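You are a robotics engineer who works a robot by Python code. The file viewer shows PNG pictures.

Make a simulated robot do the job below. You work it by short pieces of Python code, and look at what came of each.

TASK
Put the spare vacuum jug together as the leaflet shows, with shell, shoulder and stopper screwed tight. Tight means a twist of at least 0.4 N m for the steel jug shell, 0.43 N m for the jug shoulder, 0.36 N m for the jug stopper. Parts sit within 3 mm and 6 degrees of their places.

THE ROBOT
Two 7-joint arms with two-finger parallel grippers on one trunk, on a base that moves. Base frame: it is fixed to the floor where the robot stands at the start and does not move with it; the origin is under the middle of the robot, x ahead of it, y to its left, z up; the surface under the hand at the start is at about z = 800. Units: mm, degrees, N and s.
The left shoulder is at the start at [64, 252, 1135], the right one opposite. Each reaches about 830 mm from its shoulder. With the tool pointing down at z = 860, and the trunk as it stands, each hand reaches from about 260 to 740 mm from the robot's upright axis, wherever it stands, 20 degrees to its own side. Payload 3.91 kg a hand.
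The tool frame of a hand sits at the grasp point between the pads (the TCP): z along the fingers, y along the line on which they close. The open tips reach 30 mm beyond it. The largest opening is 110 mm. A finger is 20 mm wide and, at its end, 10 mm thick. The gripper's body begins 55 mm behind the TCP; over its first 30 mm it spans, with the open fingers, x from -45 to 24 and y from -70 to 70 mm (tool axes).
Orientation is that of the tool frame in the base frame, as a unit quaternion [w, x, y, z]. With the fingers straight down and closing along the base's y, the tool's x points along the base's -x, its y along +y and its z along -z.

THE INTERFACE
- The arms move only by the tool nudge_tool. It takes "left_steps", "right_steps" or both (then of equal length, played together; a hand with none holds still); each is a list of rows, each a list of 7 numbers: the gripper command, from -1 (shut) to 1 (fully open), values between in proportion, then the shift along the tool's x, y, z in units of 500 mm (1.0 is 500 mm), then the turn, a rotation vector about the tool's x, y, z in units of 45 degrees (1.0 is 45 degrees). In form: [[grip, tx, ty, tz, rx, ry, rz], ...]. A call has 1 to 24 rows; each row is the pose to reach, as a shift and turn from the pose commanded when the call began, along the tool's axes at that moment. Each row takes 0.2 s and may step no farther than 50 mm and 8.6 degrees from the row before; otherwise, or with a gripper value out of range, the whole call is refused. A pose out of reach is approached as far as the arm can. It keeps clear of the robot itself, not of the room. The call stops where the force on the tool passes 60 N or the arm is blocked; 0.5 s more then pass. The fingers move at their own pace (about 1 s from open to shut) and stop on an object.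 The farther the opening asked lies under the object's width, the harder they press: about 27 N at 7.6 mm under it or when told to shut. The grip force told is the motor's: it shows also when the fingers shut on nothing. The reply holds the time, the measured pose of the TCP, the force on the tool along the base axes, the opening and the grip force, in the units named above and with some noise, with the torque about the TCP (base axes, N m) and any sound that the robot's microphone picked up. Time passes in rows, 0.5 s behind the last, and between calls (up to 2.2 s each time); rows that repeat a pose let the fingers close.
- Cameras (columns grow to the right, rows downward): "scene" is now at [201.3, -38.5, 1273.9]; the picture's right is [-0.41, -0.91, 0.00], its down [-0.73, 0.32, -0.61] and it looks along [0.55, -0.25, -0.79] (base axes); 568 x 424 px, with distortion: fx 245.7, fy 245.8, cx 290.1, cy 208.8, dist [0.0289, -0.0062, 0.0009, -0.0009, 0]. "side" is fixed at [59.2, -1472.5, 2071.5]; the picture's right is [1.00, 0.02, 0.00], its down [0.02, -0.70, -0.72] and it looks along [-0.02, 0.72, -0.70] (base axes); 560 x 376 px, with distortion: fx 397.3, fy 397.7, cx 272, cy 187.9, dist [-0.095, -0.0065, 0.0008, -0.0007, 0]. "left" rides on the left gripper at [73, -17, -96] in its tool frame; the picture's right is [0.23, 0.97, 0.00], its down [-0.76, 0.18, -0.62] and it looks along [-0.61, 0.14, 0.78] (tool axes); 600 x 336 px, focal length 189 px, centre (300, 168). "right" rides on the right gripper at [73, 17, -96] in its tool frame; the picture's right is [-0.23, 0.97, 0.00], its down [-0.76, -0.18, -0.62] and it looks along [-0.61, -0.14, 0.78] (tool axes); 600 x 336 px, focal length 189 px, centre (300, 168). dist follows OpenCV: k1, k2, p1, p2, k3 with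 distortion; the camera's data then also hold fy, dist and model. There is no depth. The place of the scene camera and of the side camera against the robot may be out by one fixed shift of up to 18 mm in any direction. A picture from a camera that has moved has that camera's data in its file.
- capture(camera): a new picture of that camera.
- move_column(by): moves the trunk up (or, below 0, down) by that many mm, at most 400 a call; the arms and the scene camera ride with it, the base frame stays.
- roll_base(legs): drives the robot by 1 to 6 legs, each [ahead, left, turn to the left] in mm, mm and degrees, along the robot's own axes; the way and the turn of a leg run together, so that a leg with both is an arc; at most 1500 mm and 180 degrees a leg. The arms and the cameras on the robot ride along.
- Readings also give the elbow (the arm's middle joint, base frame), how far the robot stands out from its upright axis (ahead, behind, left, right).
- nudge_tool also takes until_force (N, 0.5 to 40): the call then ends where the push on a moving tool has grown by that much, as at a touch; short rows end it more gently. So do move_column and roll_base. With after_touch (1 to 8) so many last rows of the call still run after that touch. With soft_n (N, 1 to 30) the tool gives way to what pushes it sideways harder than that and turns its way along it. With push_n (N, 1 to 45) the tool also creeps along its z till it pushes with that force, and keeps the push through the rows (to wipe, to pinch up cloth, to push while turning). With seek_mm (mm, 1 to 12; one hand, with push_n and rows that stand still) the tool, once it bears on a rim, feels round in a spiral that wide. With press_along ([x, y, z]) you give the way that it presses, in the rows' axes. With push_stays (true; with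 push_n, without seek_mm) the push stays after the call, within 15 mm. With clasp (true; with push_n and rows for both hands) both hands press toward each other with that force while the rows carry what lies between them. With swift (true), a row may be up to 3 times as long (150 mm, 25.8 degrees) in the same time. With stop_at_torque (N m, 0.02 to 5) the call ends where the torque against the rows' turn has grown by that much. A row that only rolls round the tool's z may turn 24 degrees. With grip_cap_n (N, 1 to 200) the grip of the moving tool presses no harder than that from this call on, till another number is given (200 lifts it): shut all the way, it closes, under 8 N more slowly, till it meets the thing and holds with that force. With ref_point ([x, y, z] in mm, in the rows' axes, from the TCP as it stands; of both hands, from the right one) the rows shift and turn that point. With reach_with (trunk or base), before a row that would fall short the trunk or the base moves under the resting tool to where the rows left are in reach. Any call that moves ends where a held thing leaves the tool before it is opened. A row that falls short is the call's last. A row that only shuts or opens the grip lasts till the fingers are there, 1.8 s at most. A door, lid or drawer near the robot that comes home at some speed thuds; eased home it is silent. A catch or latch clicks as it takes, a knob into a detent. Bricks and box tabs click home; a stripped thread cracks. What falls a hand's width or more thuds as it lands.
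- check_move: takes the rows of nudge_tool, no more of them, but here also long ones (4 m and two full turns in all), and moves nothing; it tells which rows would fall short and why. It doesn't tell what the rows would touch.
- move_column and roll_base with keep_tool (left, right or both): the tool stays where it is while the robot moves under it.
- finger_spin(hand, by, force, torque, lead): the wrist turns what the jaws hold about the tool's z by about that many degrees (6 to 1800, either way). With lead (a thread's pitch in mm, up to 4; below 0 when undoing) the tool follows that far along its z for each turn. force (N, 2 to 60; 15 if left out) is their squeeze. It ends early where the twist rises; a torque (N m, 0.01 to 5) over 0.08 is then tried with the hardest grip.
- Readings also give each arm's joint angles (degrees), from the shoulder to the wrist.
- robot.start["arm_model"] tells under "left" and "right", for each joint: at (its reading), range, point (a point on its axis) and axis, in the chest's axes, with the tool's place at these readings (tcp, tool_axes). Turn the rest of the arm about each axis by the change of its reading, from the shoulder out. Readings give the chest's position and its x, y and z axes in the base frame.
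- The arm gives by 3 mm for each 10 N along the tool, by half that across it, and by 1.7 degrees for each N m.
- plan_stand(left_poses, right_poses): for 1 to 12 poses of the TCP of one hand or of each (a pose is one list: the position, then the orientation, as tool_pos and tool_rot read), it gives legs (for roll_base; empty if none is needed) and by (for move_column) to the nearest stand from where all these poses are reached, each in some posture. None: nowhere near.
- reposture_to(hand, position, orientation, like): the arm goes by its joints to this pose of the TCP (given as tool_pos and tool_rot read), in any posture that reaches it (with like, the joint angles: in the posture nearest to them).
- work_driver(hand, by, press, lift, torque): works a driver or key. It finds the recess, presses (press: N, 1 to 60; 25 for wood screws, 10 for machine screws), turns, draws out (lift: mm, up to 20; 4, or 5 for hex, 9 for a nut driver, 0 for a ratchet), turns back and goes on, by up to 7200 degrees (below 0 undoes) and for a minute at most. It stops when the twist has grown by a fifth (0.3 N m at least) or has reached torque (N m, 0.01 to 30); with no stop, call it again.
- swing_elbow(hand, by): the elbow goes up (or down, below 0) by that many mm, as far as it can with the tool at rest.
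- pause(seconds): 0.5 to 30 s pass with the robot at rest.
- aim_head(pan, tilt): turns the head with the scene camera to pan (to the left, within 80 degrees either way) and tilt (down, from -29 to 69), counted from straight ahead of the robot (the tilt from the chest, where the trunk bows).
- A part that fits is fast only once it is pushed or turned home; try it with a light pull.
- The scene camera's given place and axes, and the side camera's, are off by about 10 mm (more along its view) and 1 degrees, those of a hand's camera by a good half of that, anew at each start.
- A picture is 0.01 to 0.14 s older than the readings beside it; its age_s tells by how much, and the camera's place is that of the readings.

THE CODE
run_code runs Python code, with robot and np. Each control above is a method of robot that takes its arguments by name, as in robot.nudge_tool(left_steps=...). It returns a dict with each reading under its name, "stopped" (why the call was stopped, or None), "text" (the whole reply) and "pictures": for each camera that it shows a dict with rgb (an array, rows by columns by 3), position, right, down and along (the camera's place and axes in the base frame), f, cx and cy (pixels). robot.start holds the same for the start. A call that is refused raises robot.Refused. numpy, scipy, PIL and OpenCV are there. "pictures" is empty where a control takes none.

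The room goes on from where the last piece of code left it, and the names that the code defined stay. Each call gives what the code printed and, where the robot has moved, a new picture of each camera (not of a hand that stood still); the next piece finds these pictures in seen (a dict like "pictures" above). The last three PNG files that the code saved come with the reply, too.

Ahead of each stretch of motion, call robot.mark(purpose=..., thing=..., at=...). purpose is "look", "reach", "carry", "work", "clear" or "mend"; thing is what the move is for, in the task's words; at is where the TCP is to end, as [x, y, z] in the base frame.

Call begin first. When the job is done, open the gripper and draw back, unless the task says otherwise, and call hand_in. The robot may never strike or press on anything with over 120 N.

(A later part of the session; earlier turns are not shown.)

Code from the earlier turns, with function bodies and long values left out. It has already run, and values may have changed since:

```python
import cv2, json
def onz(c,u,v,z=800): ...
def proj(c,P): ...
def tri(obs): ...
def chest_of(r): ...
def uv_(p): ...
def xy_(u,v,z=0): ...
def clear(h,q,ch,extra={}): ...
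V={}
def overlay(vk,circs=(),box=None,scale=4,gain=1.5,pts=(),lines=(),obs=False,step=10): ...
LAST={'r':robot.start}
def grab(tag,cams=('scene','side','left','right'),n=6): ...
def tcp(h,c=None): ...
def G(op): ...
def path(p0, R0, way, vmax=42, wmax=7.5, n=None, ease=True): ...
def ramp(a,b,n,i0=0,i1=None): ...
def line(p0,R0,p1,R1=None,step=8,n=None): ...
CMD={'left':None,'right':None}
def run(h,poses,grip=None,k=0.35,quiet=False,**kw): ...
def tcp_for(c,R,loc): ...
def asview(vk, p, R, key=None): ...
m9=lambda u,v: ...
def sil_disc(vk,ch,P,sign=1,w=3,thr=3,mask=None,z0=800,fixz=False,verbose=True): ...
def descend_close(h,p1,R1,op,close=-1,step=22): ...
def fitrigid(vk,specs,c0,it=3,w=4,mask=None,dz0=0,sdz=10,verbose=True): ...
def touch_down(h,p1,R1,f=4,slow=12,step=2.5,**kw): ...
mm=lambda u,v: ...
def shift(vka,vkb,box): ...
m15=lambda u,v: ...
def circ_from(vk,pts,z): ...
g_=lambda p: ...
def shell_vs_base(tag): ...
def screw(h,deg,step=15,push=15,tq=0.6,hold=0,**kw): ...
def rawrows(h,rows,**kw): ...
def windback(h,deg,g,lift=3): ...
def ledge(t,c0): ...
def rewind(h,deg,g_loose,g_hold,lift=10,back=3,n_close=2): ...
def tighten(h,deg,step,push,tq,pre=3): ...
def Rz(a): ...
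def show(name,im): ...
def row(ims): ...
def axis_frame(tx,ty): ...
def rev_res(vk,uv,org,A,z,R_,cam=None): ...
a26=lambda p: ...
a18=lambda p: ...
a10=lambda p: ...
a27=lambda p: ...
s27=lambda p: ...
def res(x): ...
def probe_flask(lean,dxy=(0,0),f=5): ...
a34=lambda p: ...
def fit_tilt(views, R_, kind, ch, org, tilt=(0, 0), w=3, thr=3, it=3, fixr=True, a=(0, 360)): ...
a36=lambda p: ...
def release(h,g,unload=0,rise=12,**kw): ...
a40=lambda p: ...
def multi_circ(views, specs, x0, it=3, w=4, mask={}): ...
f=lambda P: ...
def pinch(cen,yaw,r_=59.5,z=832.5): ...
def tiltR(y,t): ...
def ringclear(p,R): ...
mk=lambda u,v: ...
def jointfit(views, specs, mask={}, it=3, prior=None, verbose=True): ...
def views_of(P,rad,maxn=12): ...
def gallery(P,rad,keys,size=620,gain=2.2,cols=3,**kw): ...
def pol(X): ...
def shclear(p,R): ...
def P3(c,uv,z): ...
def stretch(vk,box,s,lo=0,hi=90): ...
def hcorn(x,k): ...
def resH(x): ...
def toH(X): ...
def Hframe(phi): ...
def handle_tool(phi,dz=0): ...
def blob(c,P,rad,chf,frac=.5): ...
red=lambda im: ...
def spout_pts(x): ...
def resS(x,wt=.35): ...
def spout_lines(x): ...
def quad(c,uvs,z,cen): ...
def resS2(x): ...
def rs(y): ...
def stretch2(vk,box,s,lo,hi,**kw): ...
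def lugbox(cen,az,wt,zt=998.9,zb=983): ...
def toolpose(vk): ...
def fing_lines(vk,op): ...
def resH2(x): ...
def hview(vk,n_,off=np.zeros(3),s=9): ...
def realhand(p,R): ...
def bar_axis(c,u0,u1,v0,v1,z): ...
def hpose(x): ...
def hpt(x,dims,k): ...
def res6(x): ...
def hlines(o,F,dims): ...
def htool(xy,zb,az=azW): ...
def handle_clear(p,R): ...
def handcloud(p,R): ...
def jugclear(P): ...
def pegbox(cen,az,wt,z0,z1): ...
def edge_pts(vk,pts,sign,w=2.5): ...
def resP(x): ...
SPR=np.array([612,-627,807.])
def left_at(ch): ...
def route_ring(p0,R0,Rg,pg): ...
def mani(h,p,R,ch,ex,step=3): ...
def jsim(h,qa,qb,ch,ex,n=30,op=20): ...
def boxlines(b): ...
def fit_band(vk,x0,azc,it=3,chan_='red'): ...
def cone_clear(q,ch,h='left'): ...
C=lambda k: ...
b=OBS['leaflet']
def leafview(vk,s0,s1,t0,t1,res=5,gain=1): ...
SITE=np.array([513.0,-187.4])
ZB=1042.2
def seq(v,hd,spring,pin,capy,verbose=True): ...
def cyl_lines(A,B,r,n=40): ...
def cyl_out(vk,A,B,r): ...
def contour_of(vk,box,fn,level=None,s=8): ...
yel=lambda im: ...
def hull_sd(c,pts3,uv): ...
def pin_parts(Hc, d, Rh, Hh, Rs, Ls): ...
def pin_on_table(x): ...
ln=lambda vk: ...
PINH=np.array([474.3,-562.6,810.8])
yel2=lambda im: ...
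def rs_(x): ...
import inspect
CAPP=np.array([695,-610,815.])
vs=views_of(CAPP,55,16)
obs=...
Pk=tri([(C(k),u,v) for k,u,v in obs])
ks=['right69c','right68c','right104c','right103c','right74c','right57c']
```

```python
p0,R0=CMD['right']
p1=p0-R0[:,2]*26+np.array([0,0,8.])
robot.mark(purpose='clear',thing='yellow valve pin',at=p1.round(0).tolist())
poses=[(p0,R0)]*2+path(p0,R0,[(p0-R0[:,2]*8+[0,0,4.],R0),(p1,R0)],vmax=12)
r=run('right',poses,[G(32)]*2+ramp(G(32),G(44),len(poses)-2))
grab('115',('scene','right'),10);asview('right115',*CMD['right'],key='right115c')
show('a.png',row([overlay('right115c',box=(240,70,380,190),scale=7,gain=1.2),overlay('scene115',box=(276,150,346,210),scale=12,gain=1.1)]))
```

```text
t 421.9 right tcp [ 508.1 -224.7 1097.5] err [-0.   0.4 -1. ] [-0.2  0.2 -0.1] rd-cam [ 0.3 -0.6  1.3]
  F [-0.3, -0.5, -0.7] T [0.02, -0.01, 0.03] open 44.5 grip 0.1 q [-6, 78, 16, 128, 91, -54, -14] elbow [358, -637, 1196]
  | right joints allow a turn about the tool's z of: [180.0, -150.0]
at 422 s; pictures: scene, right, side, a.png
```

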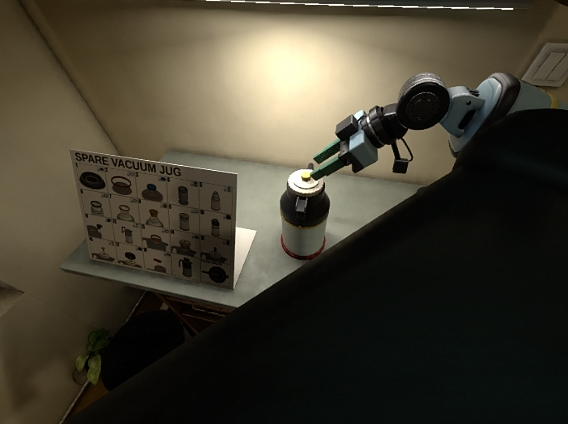

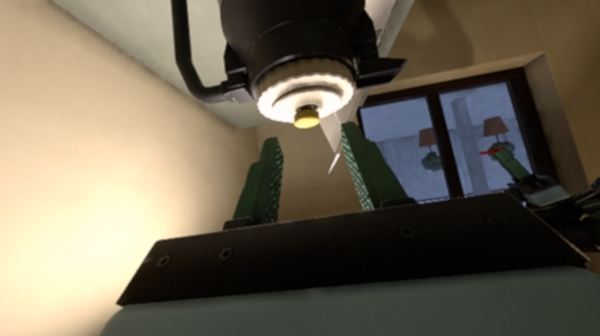

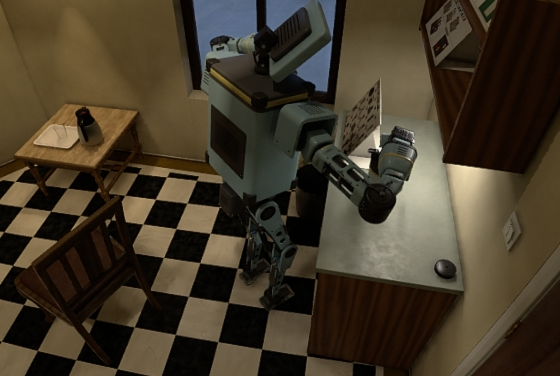

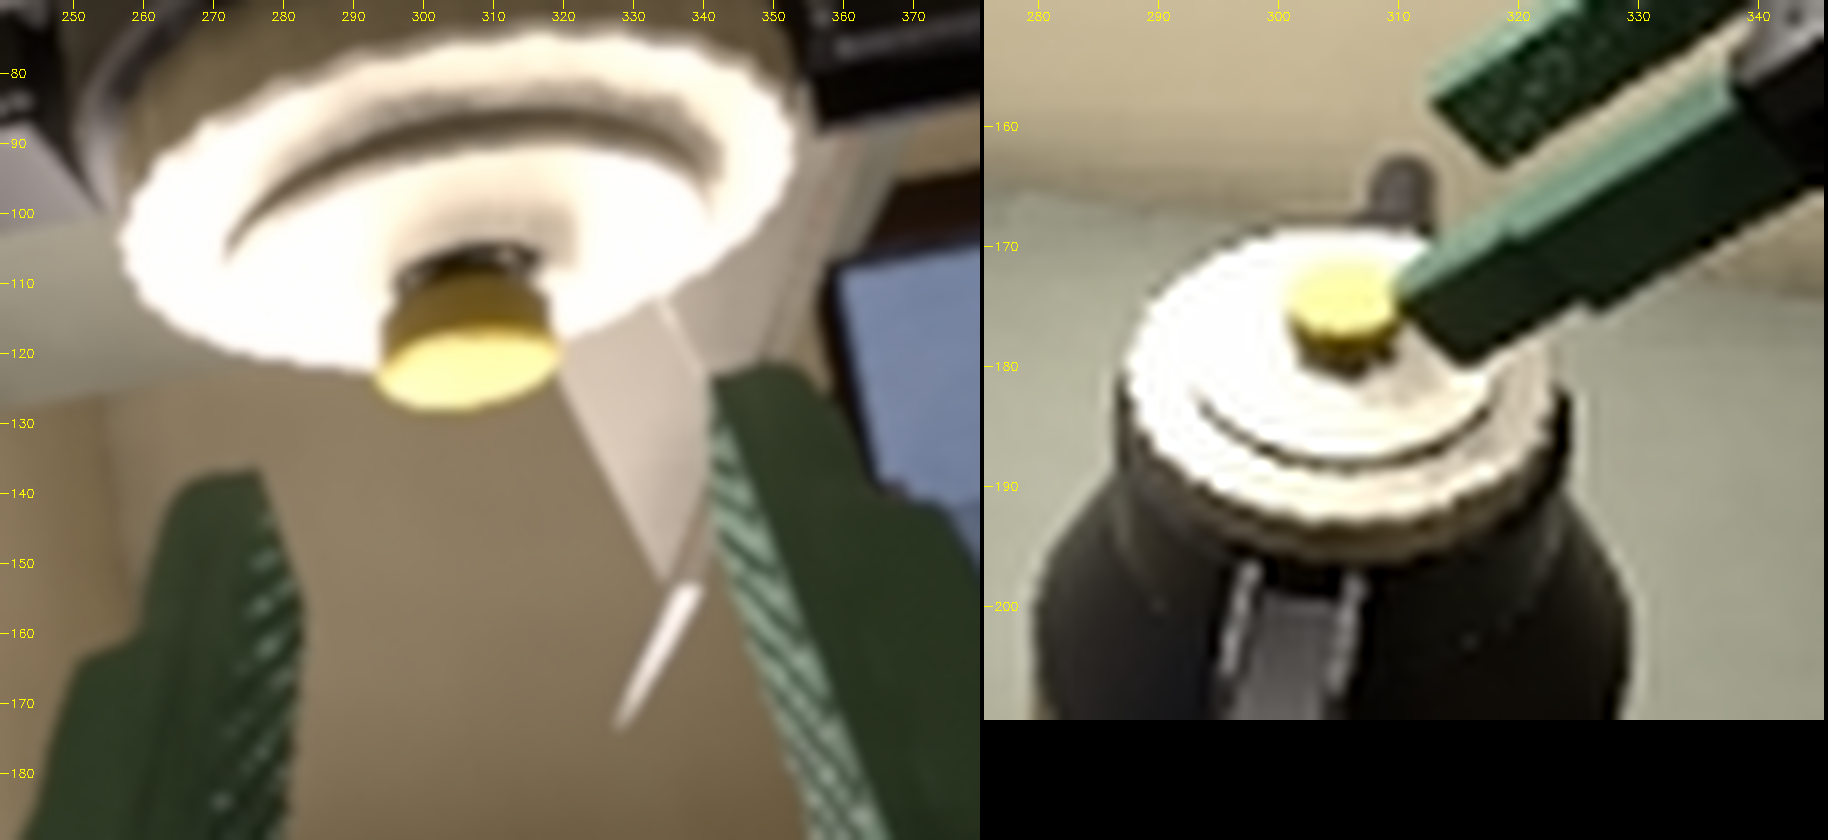

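```python
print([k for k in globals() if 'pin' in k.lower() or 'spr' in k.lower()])
x=fitrigid('right115c',[[1037.5,39.7,'-','g',(0,360),6],[ZB,29,'-','g',(200,320),6]],SITE,dz0=0,sdz=3,w=4)
cx_,cy_,dz=x
ims=[]
for zt in (11,):
    ims.append(stretch2('right115c',(280,90,335,135),18,0,255,circs=[(cx_,cy_,ZB+dz,8.6),(cx_,cy_,ZB+dz+3,10),(cx_,cy_,ZB+dz+zt,10)]))
show('a.png',row(ims+[stretch2('right115c',(280,90,335,135),18,0,160)]))
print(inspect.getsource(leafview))
```

```text
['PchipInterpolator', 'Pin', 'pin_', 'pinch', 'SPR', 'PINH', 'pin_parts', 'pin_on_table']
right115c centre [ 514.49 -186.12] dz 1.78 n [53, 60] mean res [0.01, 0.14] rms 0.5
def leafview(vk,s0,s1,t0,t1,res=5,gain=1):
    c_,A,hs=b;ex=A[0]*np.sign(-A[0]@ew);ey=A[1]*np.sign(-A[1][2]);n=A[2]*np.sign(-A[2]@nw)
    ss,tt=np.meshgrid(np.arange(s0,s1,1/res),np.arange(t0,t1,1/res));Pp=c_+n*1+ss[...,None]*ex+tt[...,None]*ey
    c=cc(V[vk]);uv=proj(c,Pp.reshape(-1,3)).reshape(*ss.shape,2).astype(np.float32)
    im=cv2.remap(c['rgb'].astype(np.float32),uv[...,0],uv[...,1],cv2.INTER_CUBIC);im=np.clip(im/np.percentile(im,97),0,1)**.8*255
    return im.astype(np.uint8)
at 422 s; pictures: a.png
```

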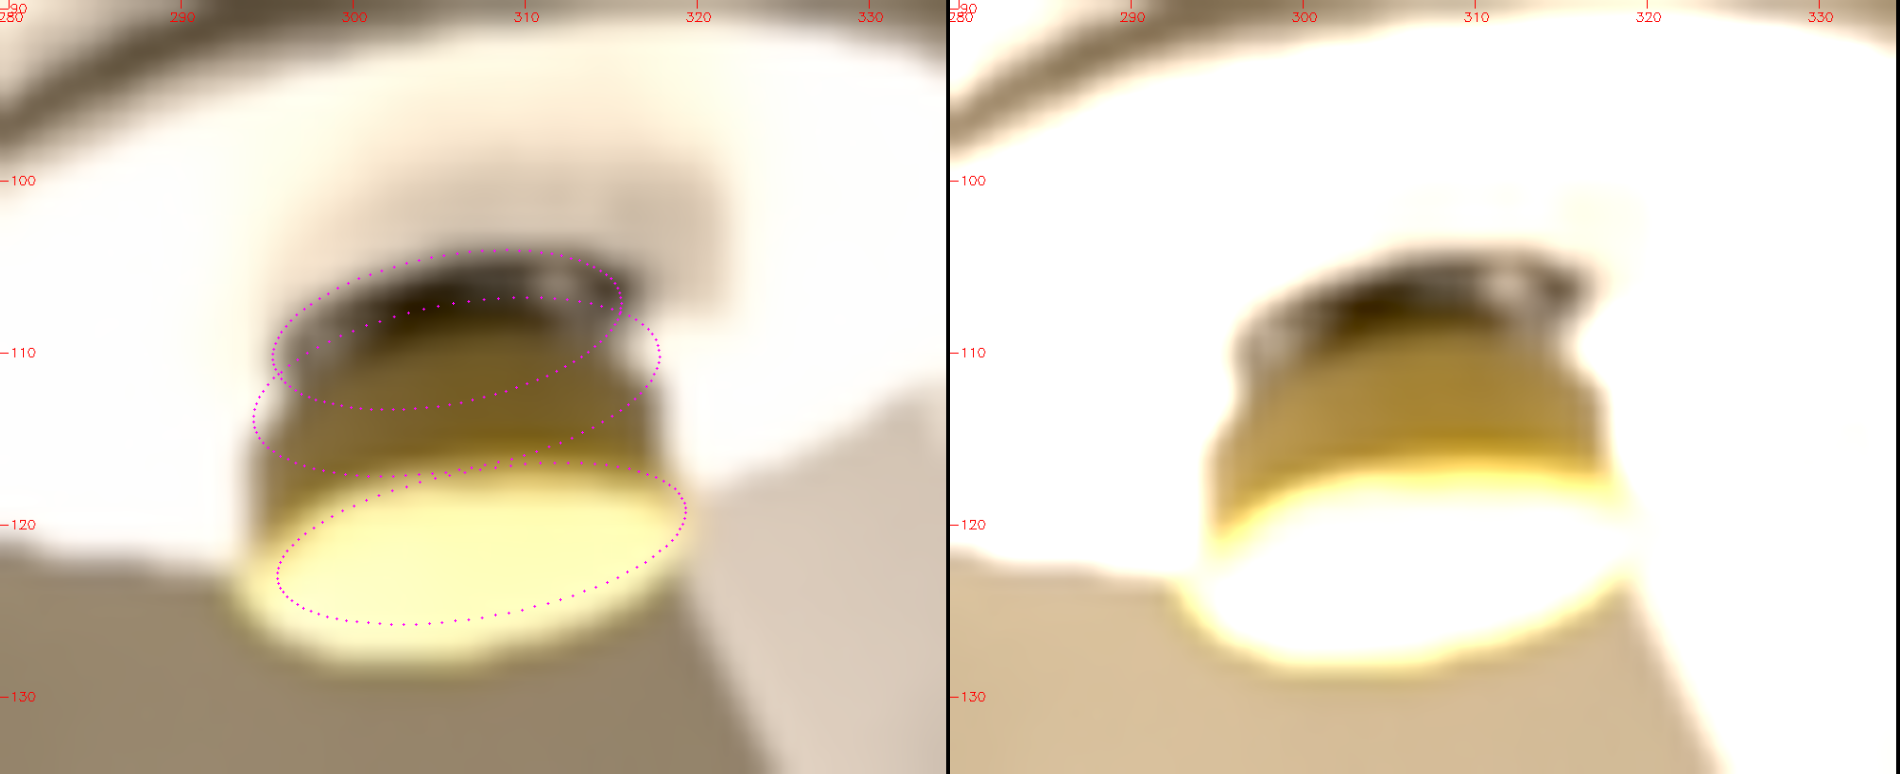

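```python
print(SPR,PINH)
P=np.r_[SITE[:2],ZB+5]
vs=views_of(P,20,40)
print([(v[0],v[1]) for v in vs])
ks=[k for k in ('right99c','right100c','right101c','right102','right107c','right109c','right111c','right113c','right115c') if k in V]
show('a.png',gallery(P,20,ks,gain=1.0))
```

```text
[ 612. -627.  807.] [ 474.3 -562.6  810.8]
[(104, 'right65c'), (104, 'right66c'), (106, 'right49c'), (107, 'right48c'), (107, 'right61c'), (108, 'left88c'), (108, 'left89c'), (108, 'right38c'), (108, 'right43c'), (108, 'right62c'), (109, 'right60c'), (109, 'right63c'), (110, 'left88d'), (111, 'right47c'), (112, 'right64c'), (113, 'right40c'), (118, 'right67c'), (120, 'right59c'), (125, 'right46c'), (126, 'right31c'), (129, 'left87c'), (136, 'left97c'), (137, 'left98c'), (138, 'left95c'), (138, 'left96c'), (138, 'right113c'), (139, 'right114'), (140, 'left86c'), (141, 'left94c'), (141, 'right107c'), (141, 'right108c'), (147, 'right112c'), (148, 'right111c'), (149, 'right106c'), (157, 'right28c'), (161, 'left93c'), (163, 'right105c'), (163, 'right71c'), (164, 'right115c'), (164, 'right70c')]
at 422 s; pictures: a.png
```

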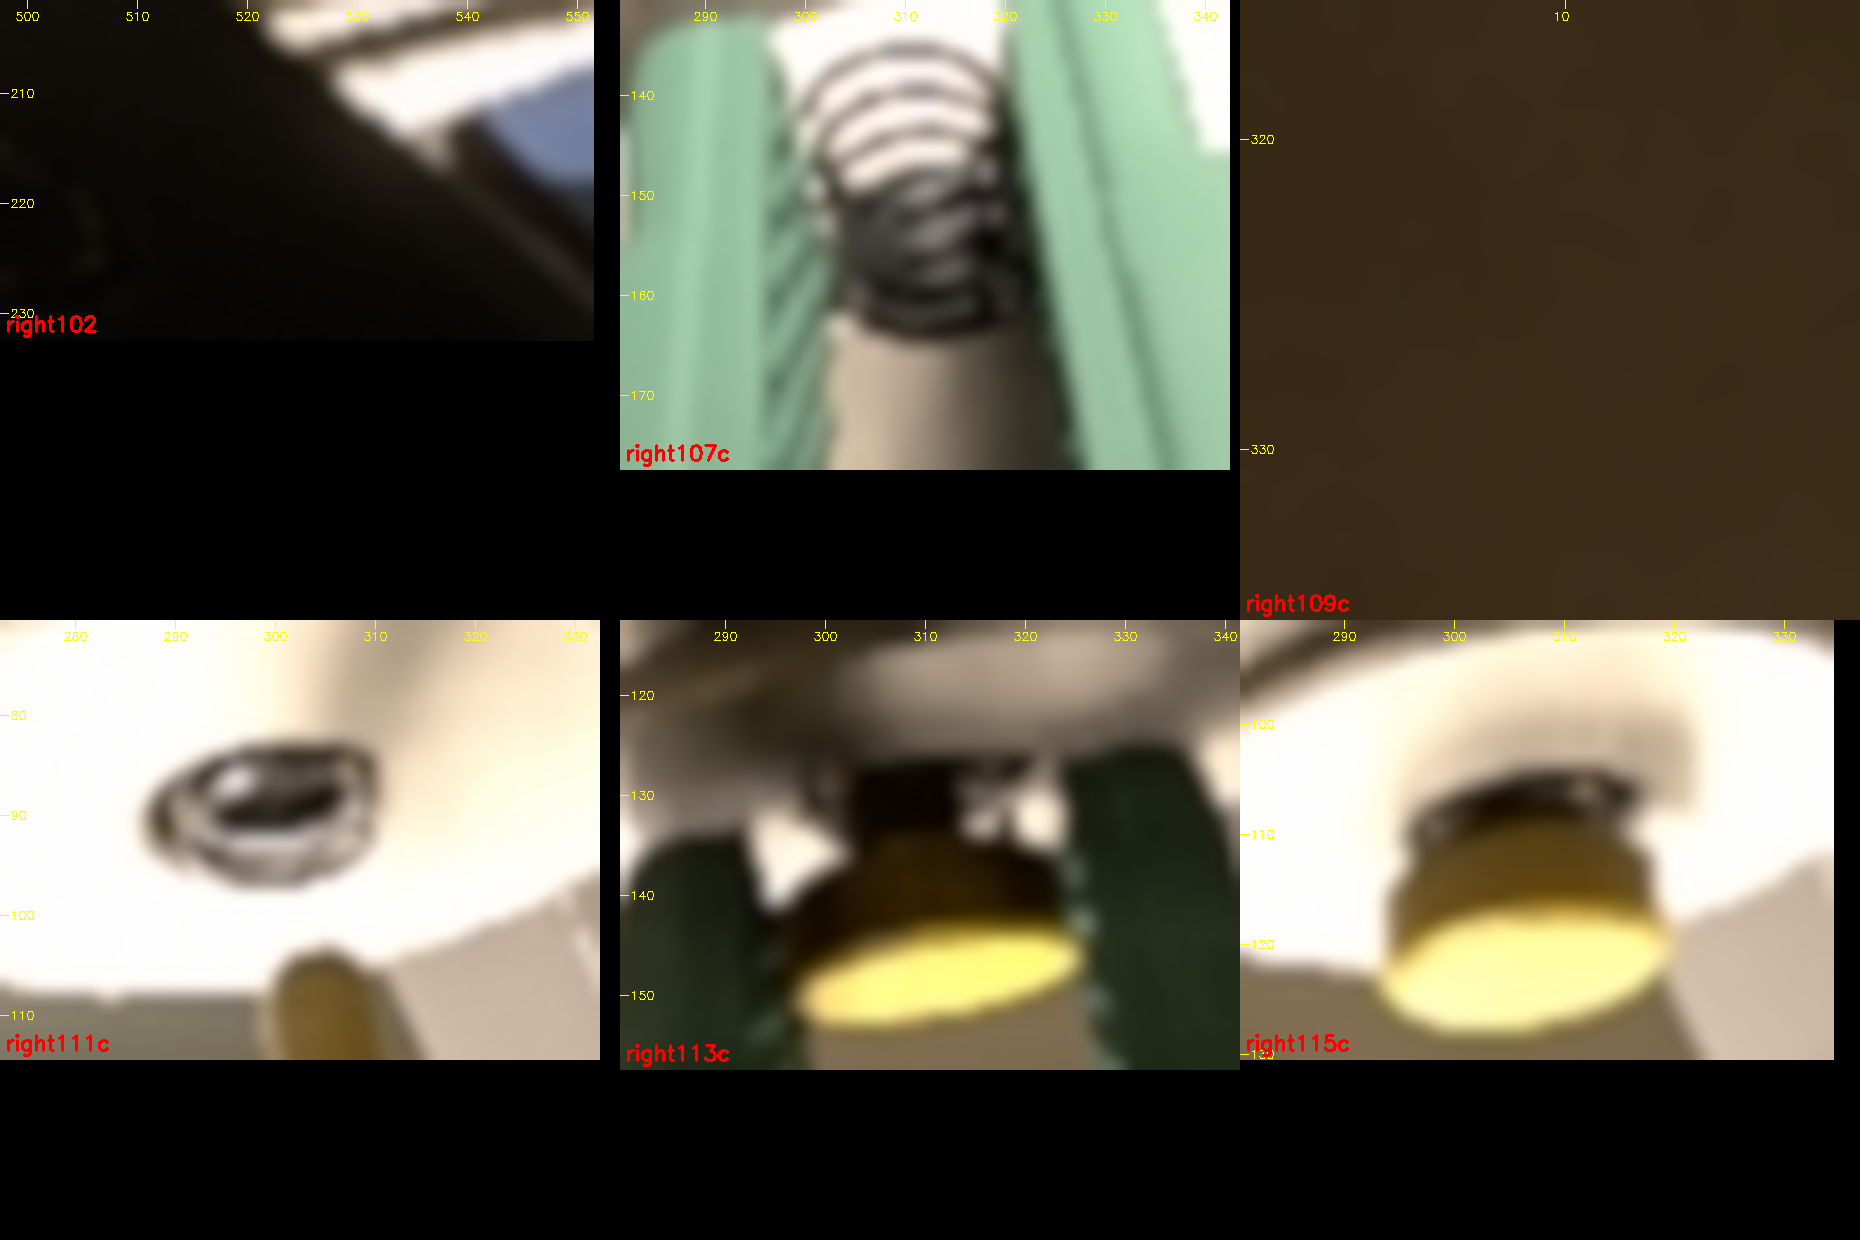

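```python
ims=[]
for k,box in (('right111c',(280,72,320,104)),('right112c',None),('right113c',(290,118,335,158))):
    x=fitrigid(k,[[1037.5,39.7,'-','g',(0,360),6]],SITE,dz0=1,sdz=3,w=4)
    cx_,cy_,dz=x
    c=C(k);uv=proj(c,[cx_,cy_,ZB+dz+4])[0];box=(int(uv[0]-20),int(uv[1]-16),int(uv[0]+20),int(uv[1]+20))
    print(k,np.degrees(np.arcsin(-(np.array([cx_,cy_,ZB])-c['position'])[2]/np.linalg.norm(np.array([cx_,cy_,ZB])-c['position']))))
    ims.append(stretch2(k,box,15,0,255,circs=[(cx_,cy_,ZB+dz,8.6),(cx_,cy_,ZB+dz+4,7.7)]))
show('a.png',row(ims))
lv=views_of(xy_(110,800,950),120,10);print(lv)
```

```text
right111c centre [ 515.65 -186.02] dz 0.49 n [58] mean res [0.06] rms 0.72
right111c 29.29676577187743
right112c centre [ 514.24 -184.88] dz 0.16 n [52] mean res [0.04] rms 0.49
right112c 26.617655545087693
right113c centre [ 513.53 -187.05] dz 0.12 n [46] mean res [-0.0] rms 0.76
right113c 17.749538553262486
[(281, 'left0', (325, 54, 517, 229), [-106, -183, 186]), (325, 'left3', (211, 54, 359, 194), [-149, 71, 280]), (359, 'left1', (315, 39, 456, 185), [-105, -180, 292]), (465, 'scene0', (0, 185, 180, 340), [-271, -201, 320]), (467, 'right77c', (213, 0, 292, 96), [74, -453, 85]), (467, 'right78c', (213, 0, 291, 96), [74, -453, 87]), (467, 'right79', (214, 0, 292, 96), [74, -453, 87]), (471, 'right76c', (205, 0, 284, 101), [78, -452, 107]), (485, 'left102', (132, 116, 258, 182), [-430, 34, 223]), (499, 'right107c', (246, 46, 356, 113), [62, -456, 195])]
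at 422 s; pictures: a.png
```

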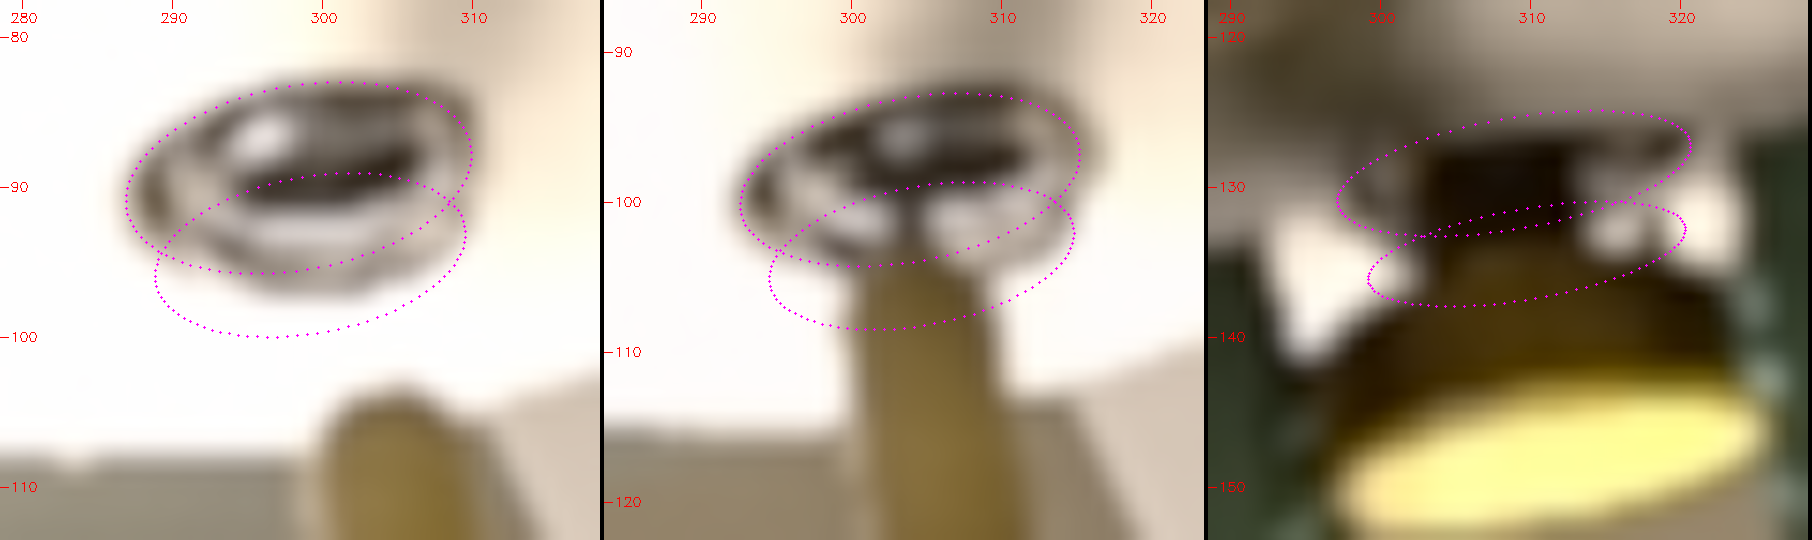

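```python
print(b[0],b[2])
print([k for k in V if k.startswith('left')][:14])
ims=[]
for k in ('left0','left1','left2','left3'):
    if k in V:
        ims.append(leafview(k,-b[2][0],b[2][0],-b[2][1],b[2][1],res=2))
show('a.png',np.vstack([row(ims[:2]),row(ims[2:4])]) if len(ims)>=4 else row(ims))
```

```text
[469.84219568 183.06036627 930.55865294] [212 152   3]
['left0', 'left1', 'left2', 'left3', 'left4', 'left5', 'left6', 'left7', 'left7t', 'left7c', 'left8', 'left8c', 'left8t', 'left9']
at 422 s; pictures: a.png
```

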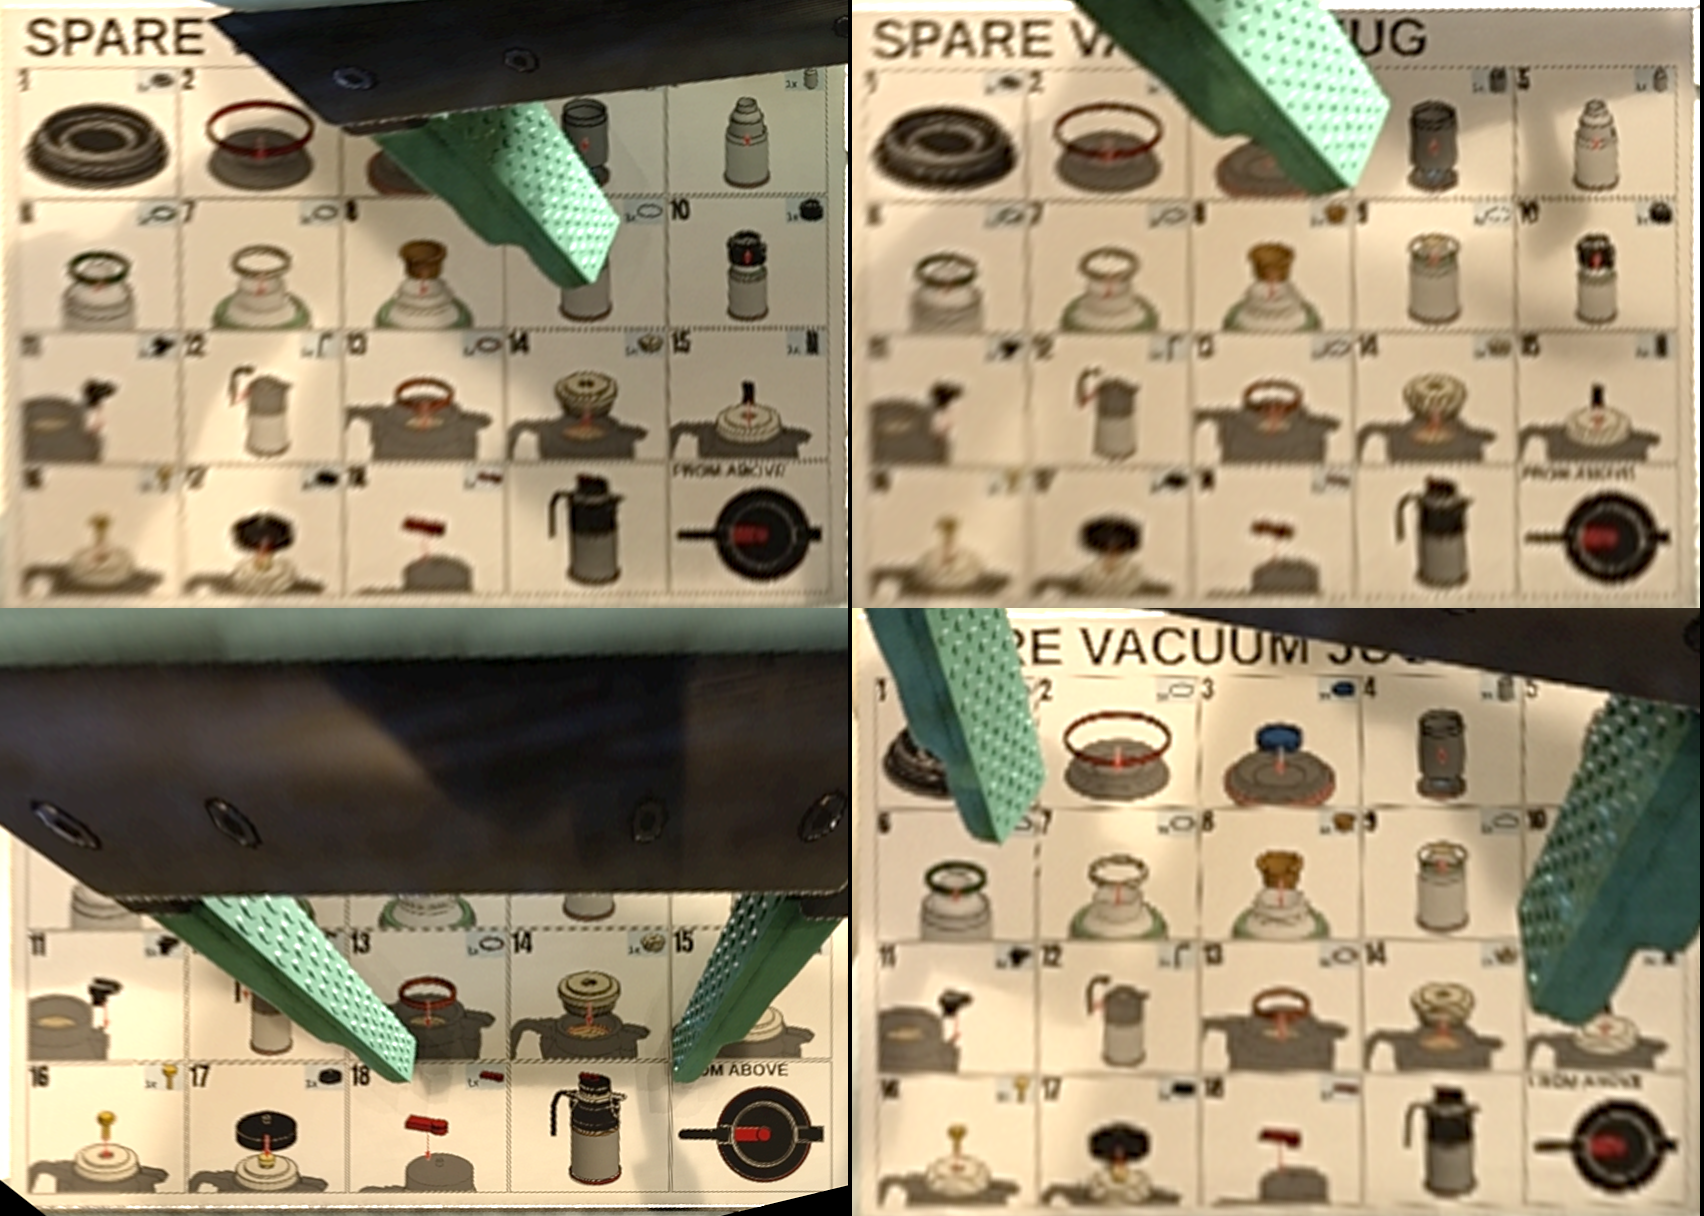

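```python
show('a.png',leafview('left2',-205,40,75,150,res=7.7))
show('b.png',leafview('left2',40,210,70,150,res=10))
```

```text
at 422 s; pictures: a.png, b.png
```

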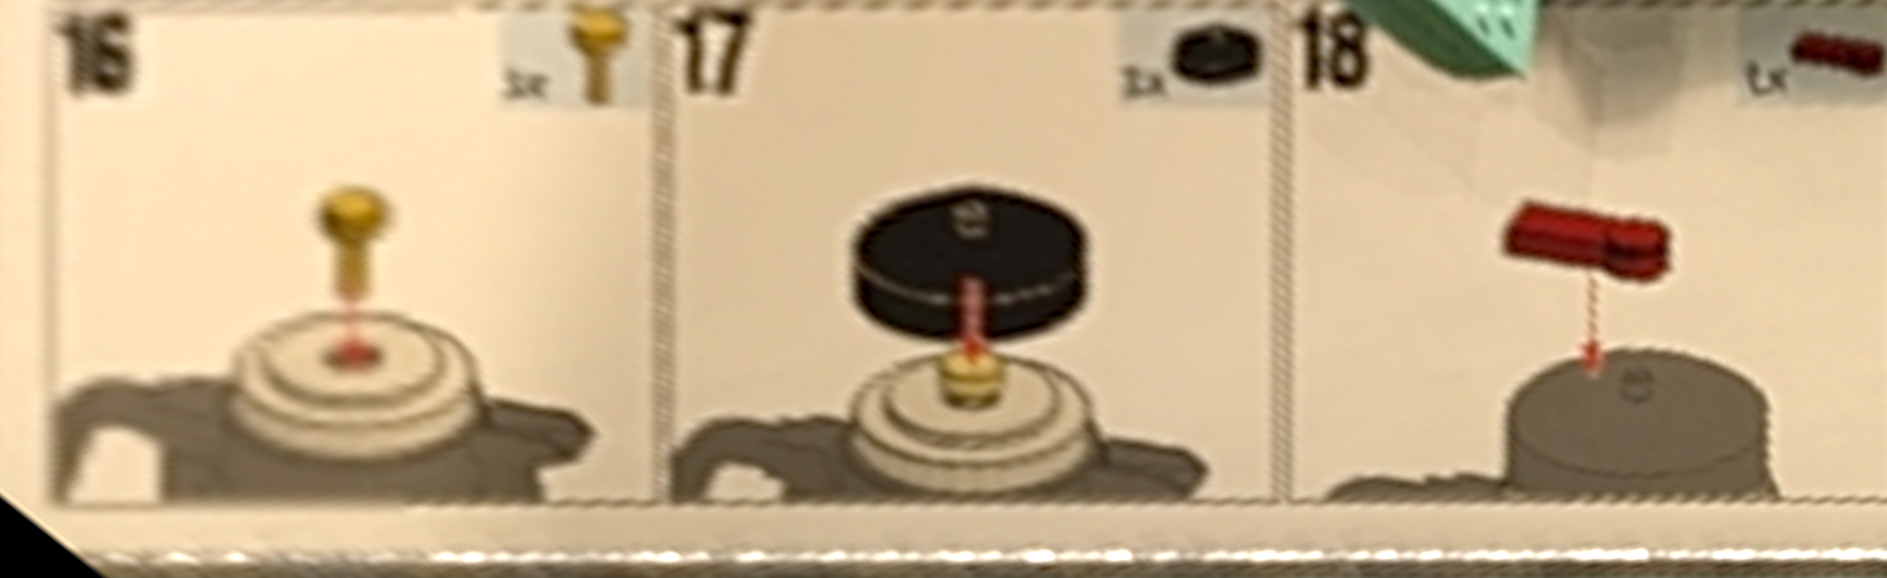

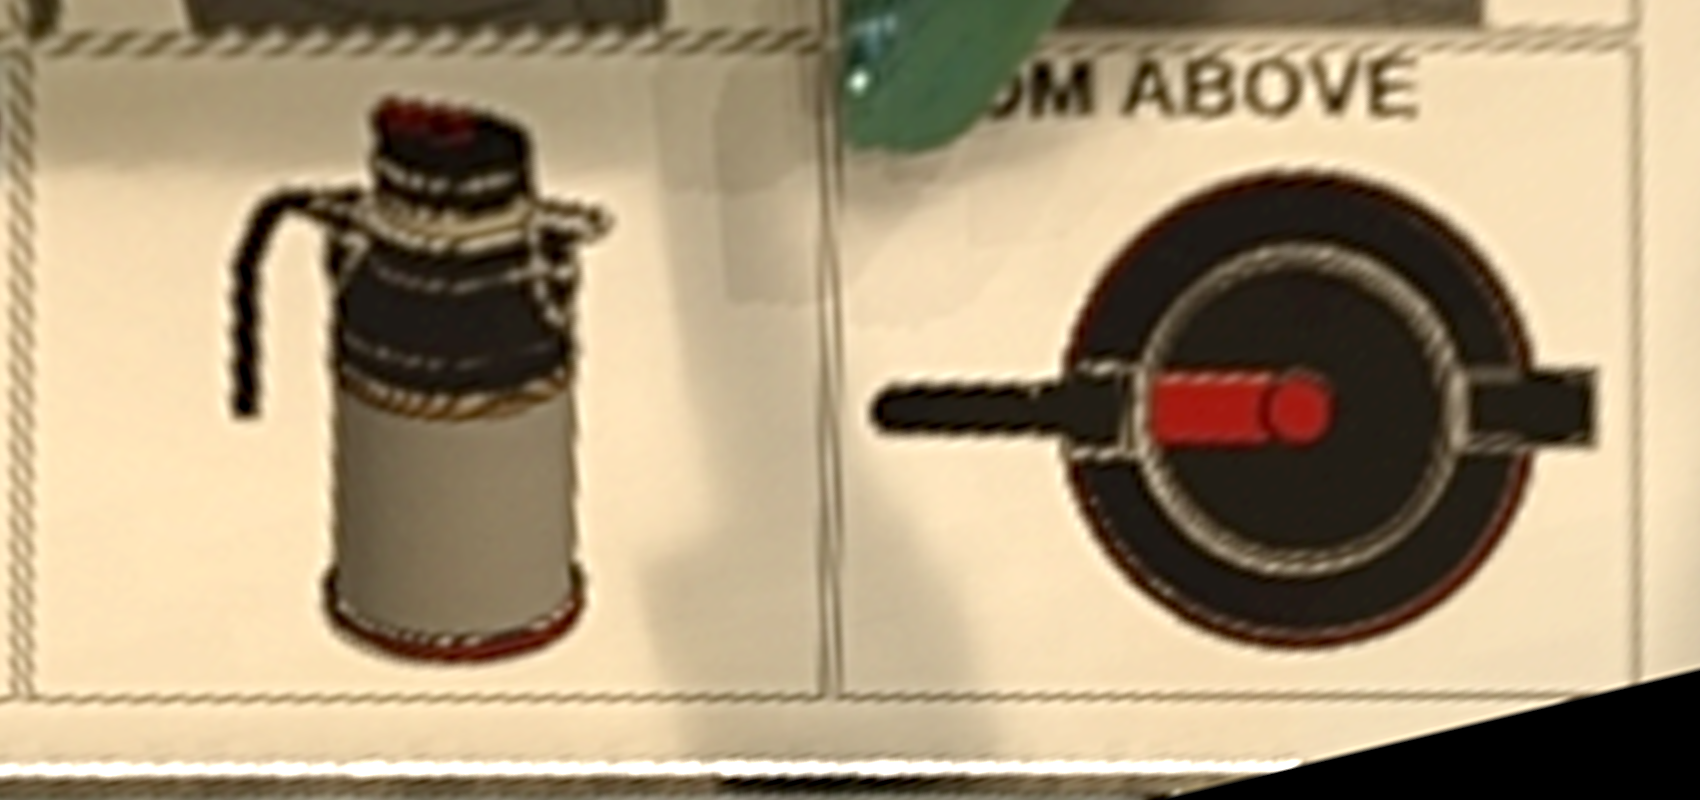

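```python
p0,R0=CMD['right']
edge=np.array([9.5,0,29.5])
ptop=np.array([513.6,-187.0,ZB+12.3])
p1=tcp_for(ptop+[0,0,4.5],R0,edge)
robot.mark(purpose='work',thing='yellow valve pin (press home)',at=(p1-[0,0,6]).round(0).tolist())
poses=path(p0,R0,[(p0+(p1-p0)*[.7,.7,.35],R0),(p1,R0)],vmax=9)
print(len(poses),p1)
r=run('right',poses,G(1))
p0,R0=CMD['right']
r=run('right',line(p0,R0,p0-[0,0,12],step=2),until_force=9)
p,R=tcp('right');print('edge',p+R@edge)
grab('116',('scene','right'),8);asview('right116',*CMD['right'],key='right116c')
show('a.png',row([overlay('right116c',box=(260,85,360,170),scale=9,gain=1.3),overlay('scene116',box=(276,150,346,210),scale=12,gain=1.1)]))
```

```text
5 [ 511.2259505  -201.14021858 1086.4757731 ]
t 423.2 right tcp [ 510.9 -200.1 1086. ] err [-0.3  1.  -0.5] [-0.1  0.1 -0.2] rd-cam [ 1.  -0.1  0.5]
  F [-0.1, -0.2, -0.7] T [0.0, -0.01, 0.02] open 0.0 grip 18.8 q [-10, 99, 7, 127, 97, -30, -11] elbow [388, -618, 1300]
  | right joints allow a turn about the tool's z of: [240.0, -160.0]
t 424.7 right tcp [ 510.7 -199.1 1085.3] err [-0.4  1.7 11. ] [ 0.5 -0.2  0. ] rd-cam [-0.4 -1.5 -0.6]
  F [0.4, -0.2, 0.8] T [0.01, -0.03, 0.0] open 0.0 grip 18.9 q [-10, 99, 7, 127, 96, -30, -11] elbow [388, -617, 1292]
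  | right joints allow a turn about the tool's z of: [240.0, -160.0]
  | stopped in row 5 (right hand): the force on the tool changed by as much as was asked; the commanded pose now lies on the row's line, as far along as the tool got
edge [ 513.23386732 -184.73704623 1057.98505082]
at 425 s; pictures: scene, right, side, a.png
```

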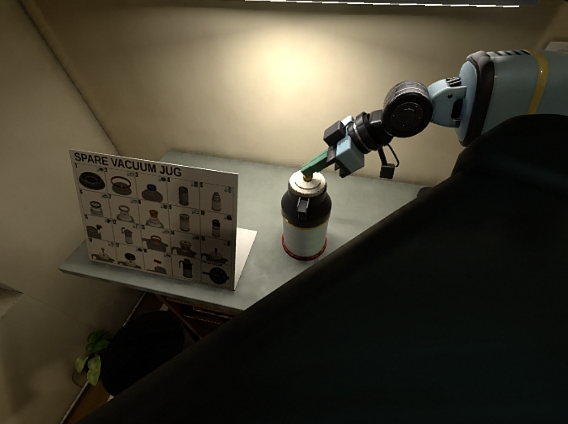

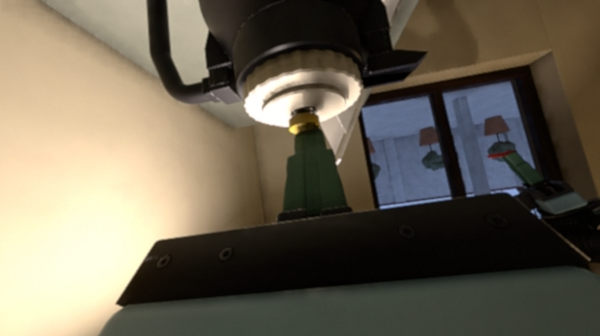

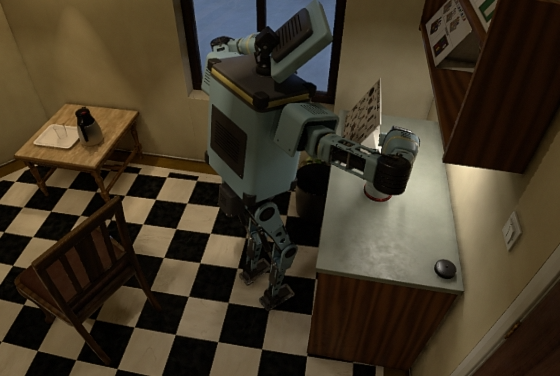

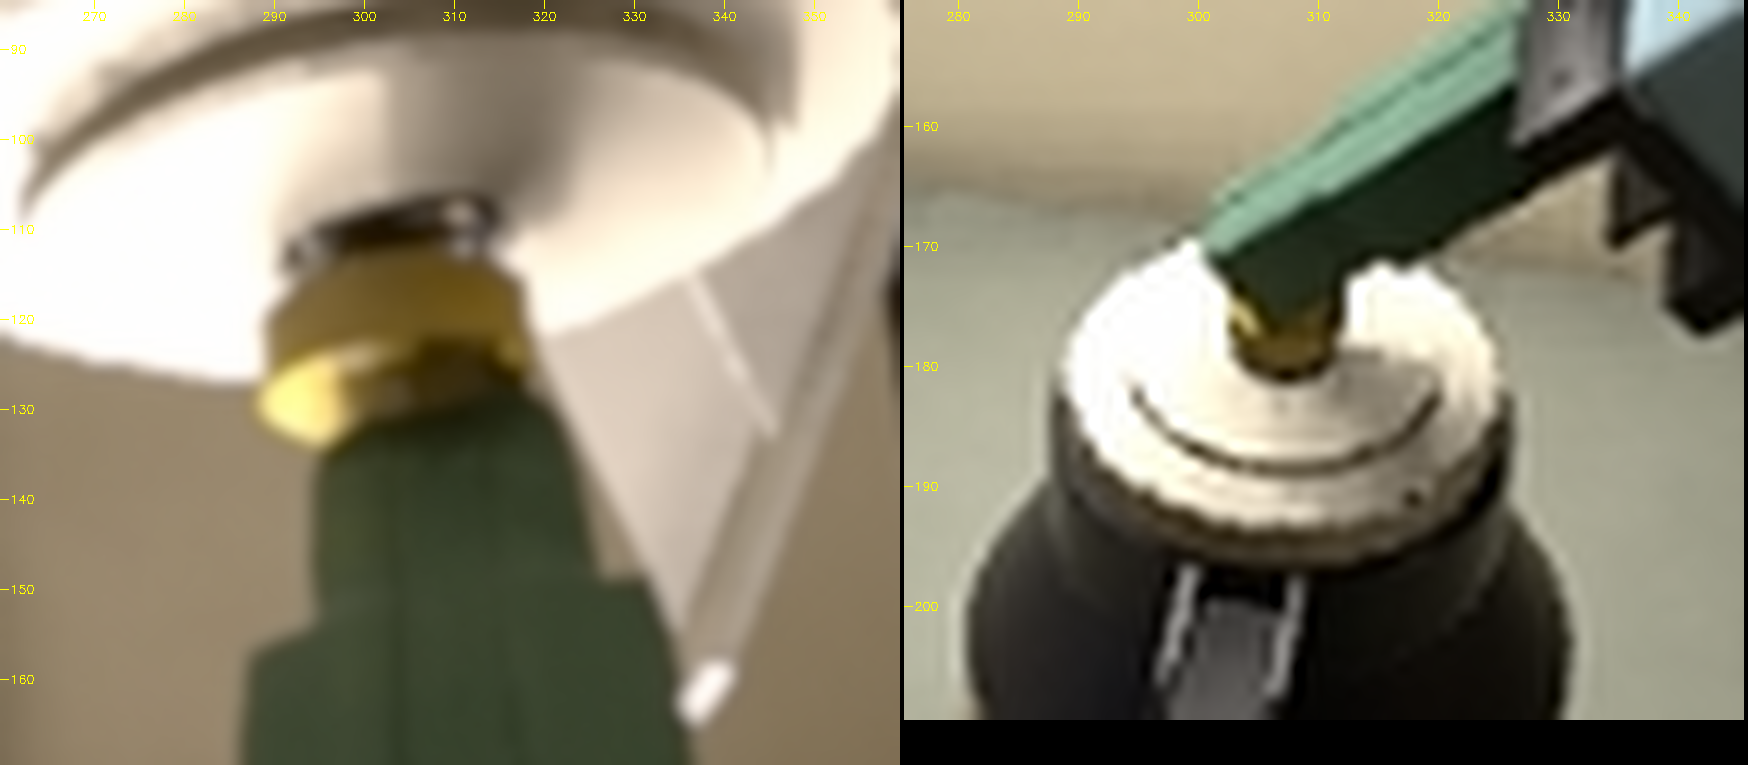

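```python
print('elbow uv',uv_(LAST['r']['right_elbow']), clear('right',np.array(LAST['r']['right_joint angles']),chest_of(LAST['r']),{}))
res=30
im=leafview('left2',-100,-58,108,142,res=res)
im16=leafview('left2',-180,-138,96,138,res=24)
def ell(im,cx,cy,s,e,R,z,col=(0,0,255),a=(0,360)):
    t=np.radians(np.arange(a[0],a[1],6));
    for x,y in zip(cx+s*R*np.cos(t),cy+s*R*np.sin(t)*np.sin(np.radians(e))-s*z*np.cos(np.radians(e))): cv2.circle(im,(int(x),int(y)),2,col,-1)
im2=im.copy();s=12.0;e=29;cx,cy=640,545
for R_,z in ((39.7,-4.7),(29,0),(29,-4.7),(10,11.5),(10,4),(8.6,0)): ell(im2,cx,cy,s,e,R_,z,a=(0,180) if z in(4,0,-4.7) and R_<30 and not (R_==29 and z==0) else (0,360))
show('a.png',np.hstack([im[:,200:1100],im2[:,200:1100]]))
```

```text
elbow uv [182.44361408  14.59694298] {'leaflet': np.float64(195.21276449723123), 'cabinet': np.float64(64.5269444252148), 'wall': np.float64(244.8946535623383), 'counter': np.float64(263.81786968867254)}
at 425 s; pictures: a.png
```

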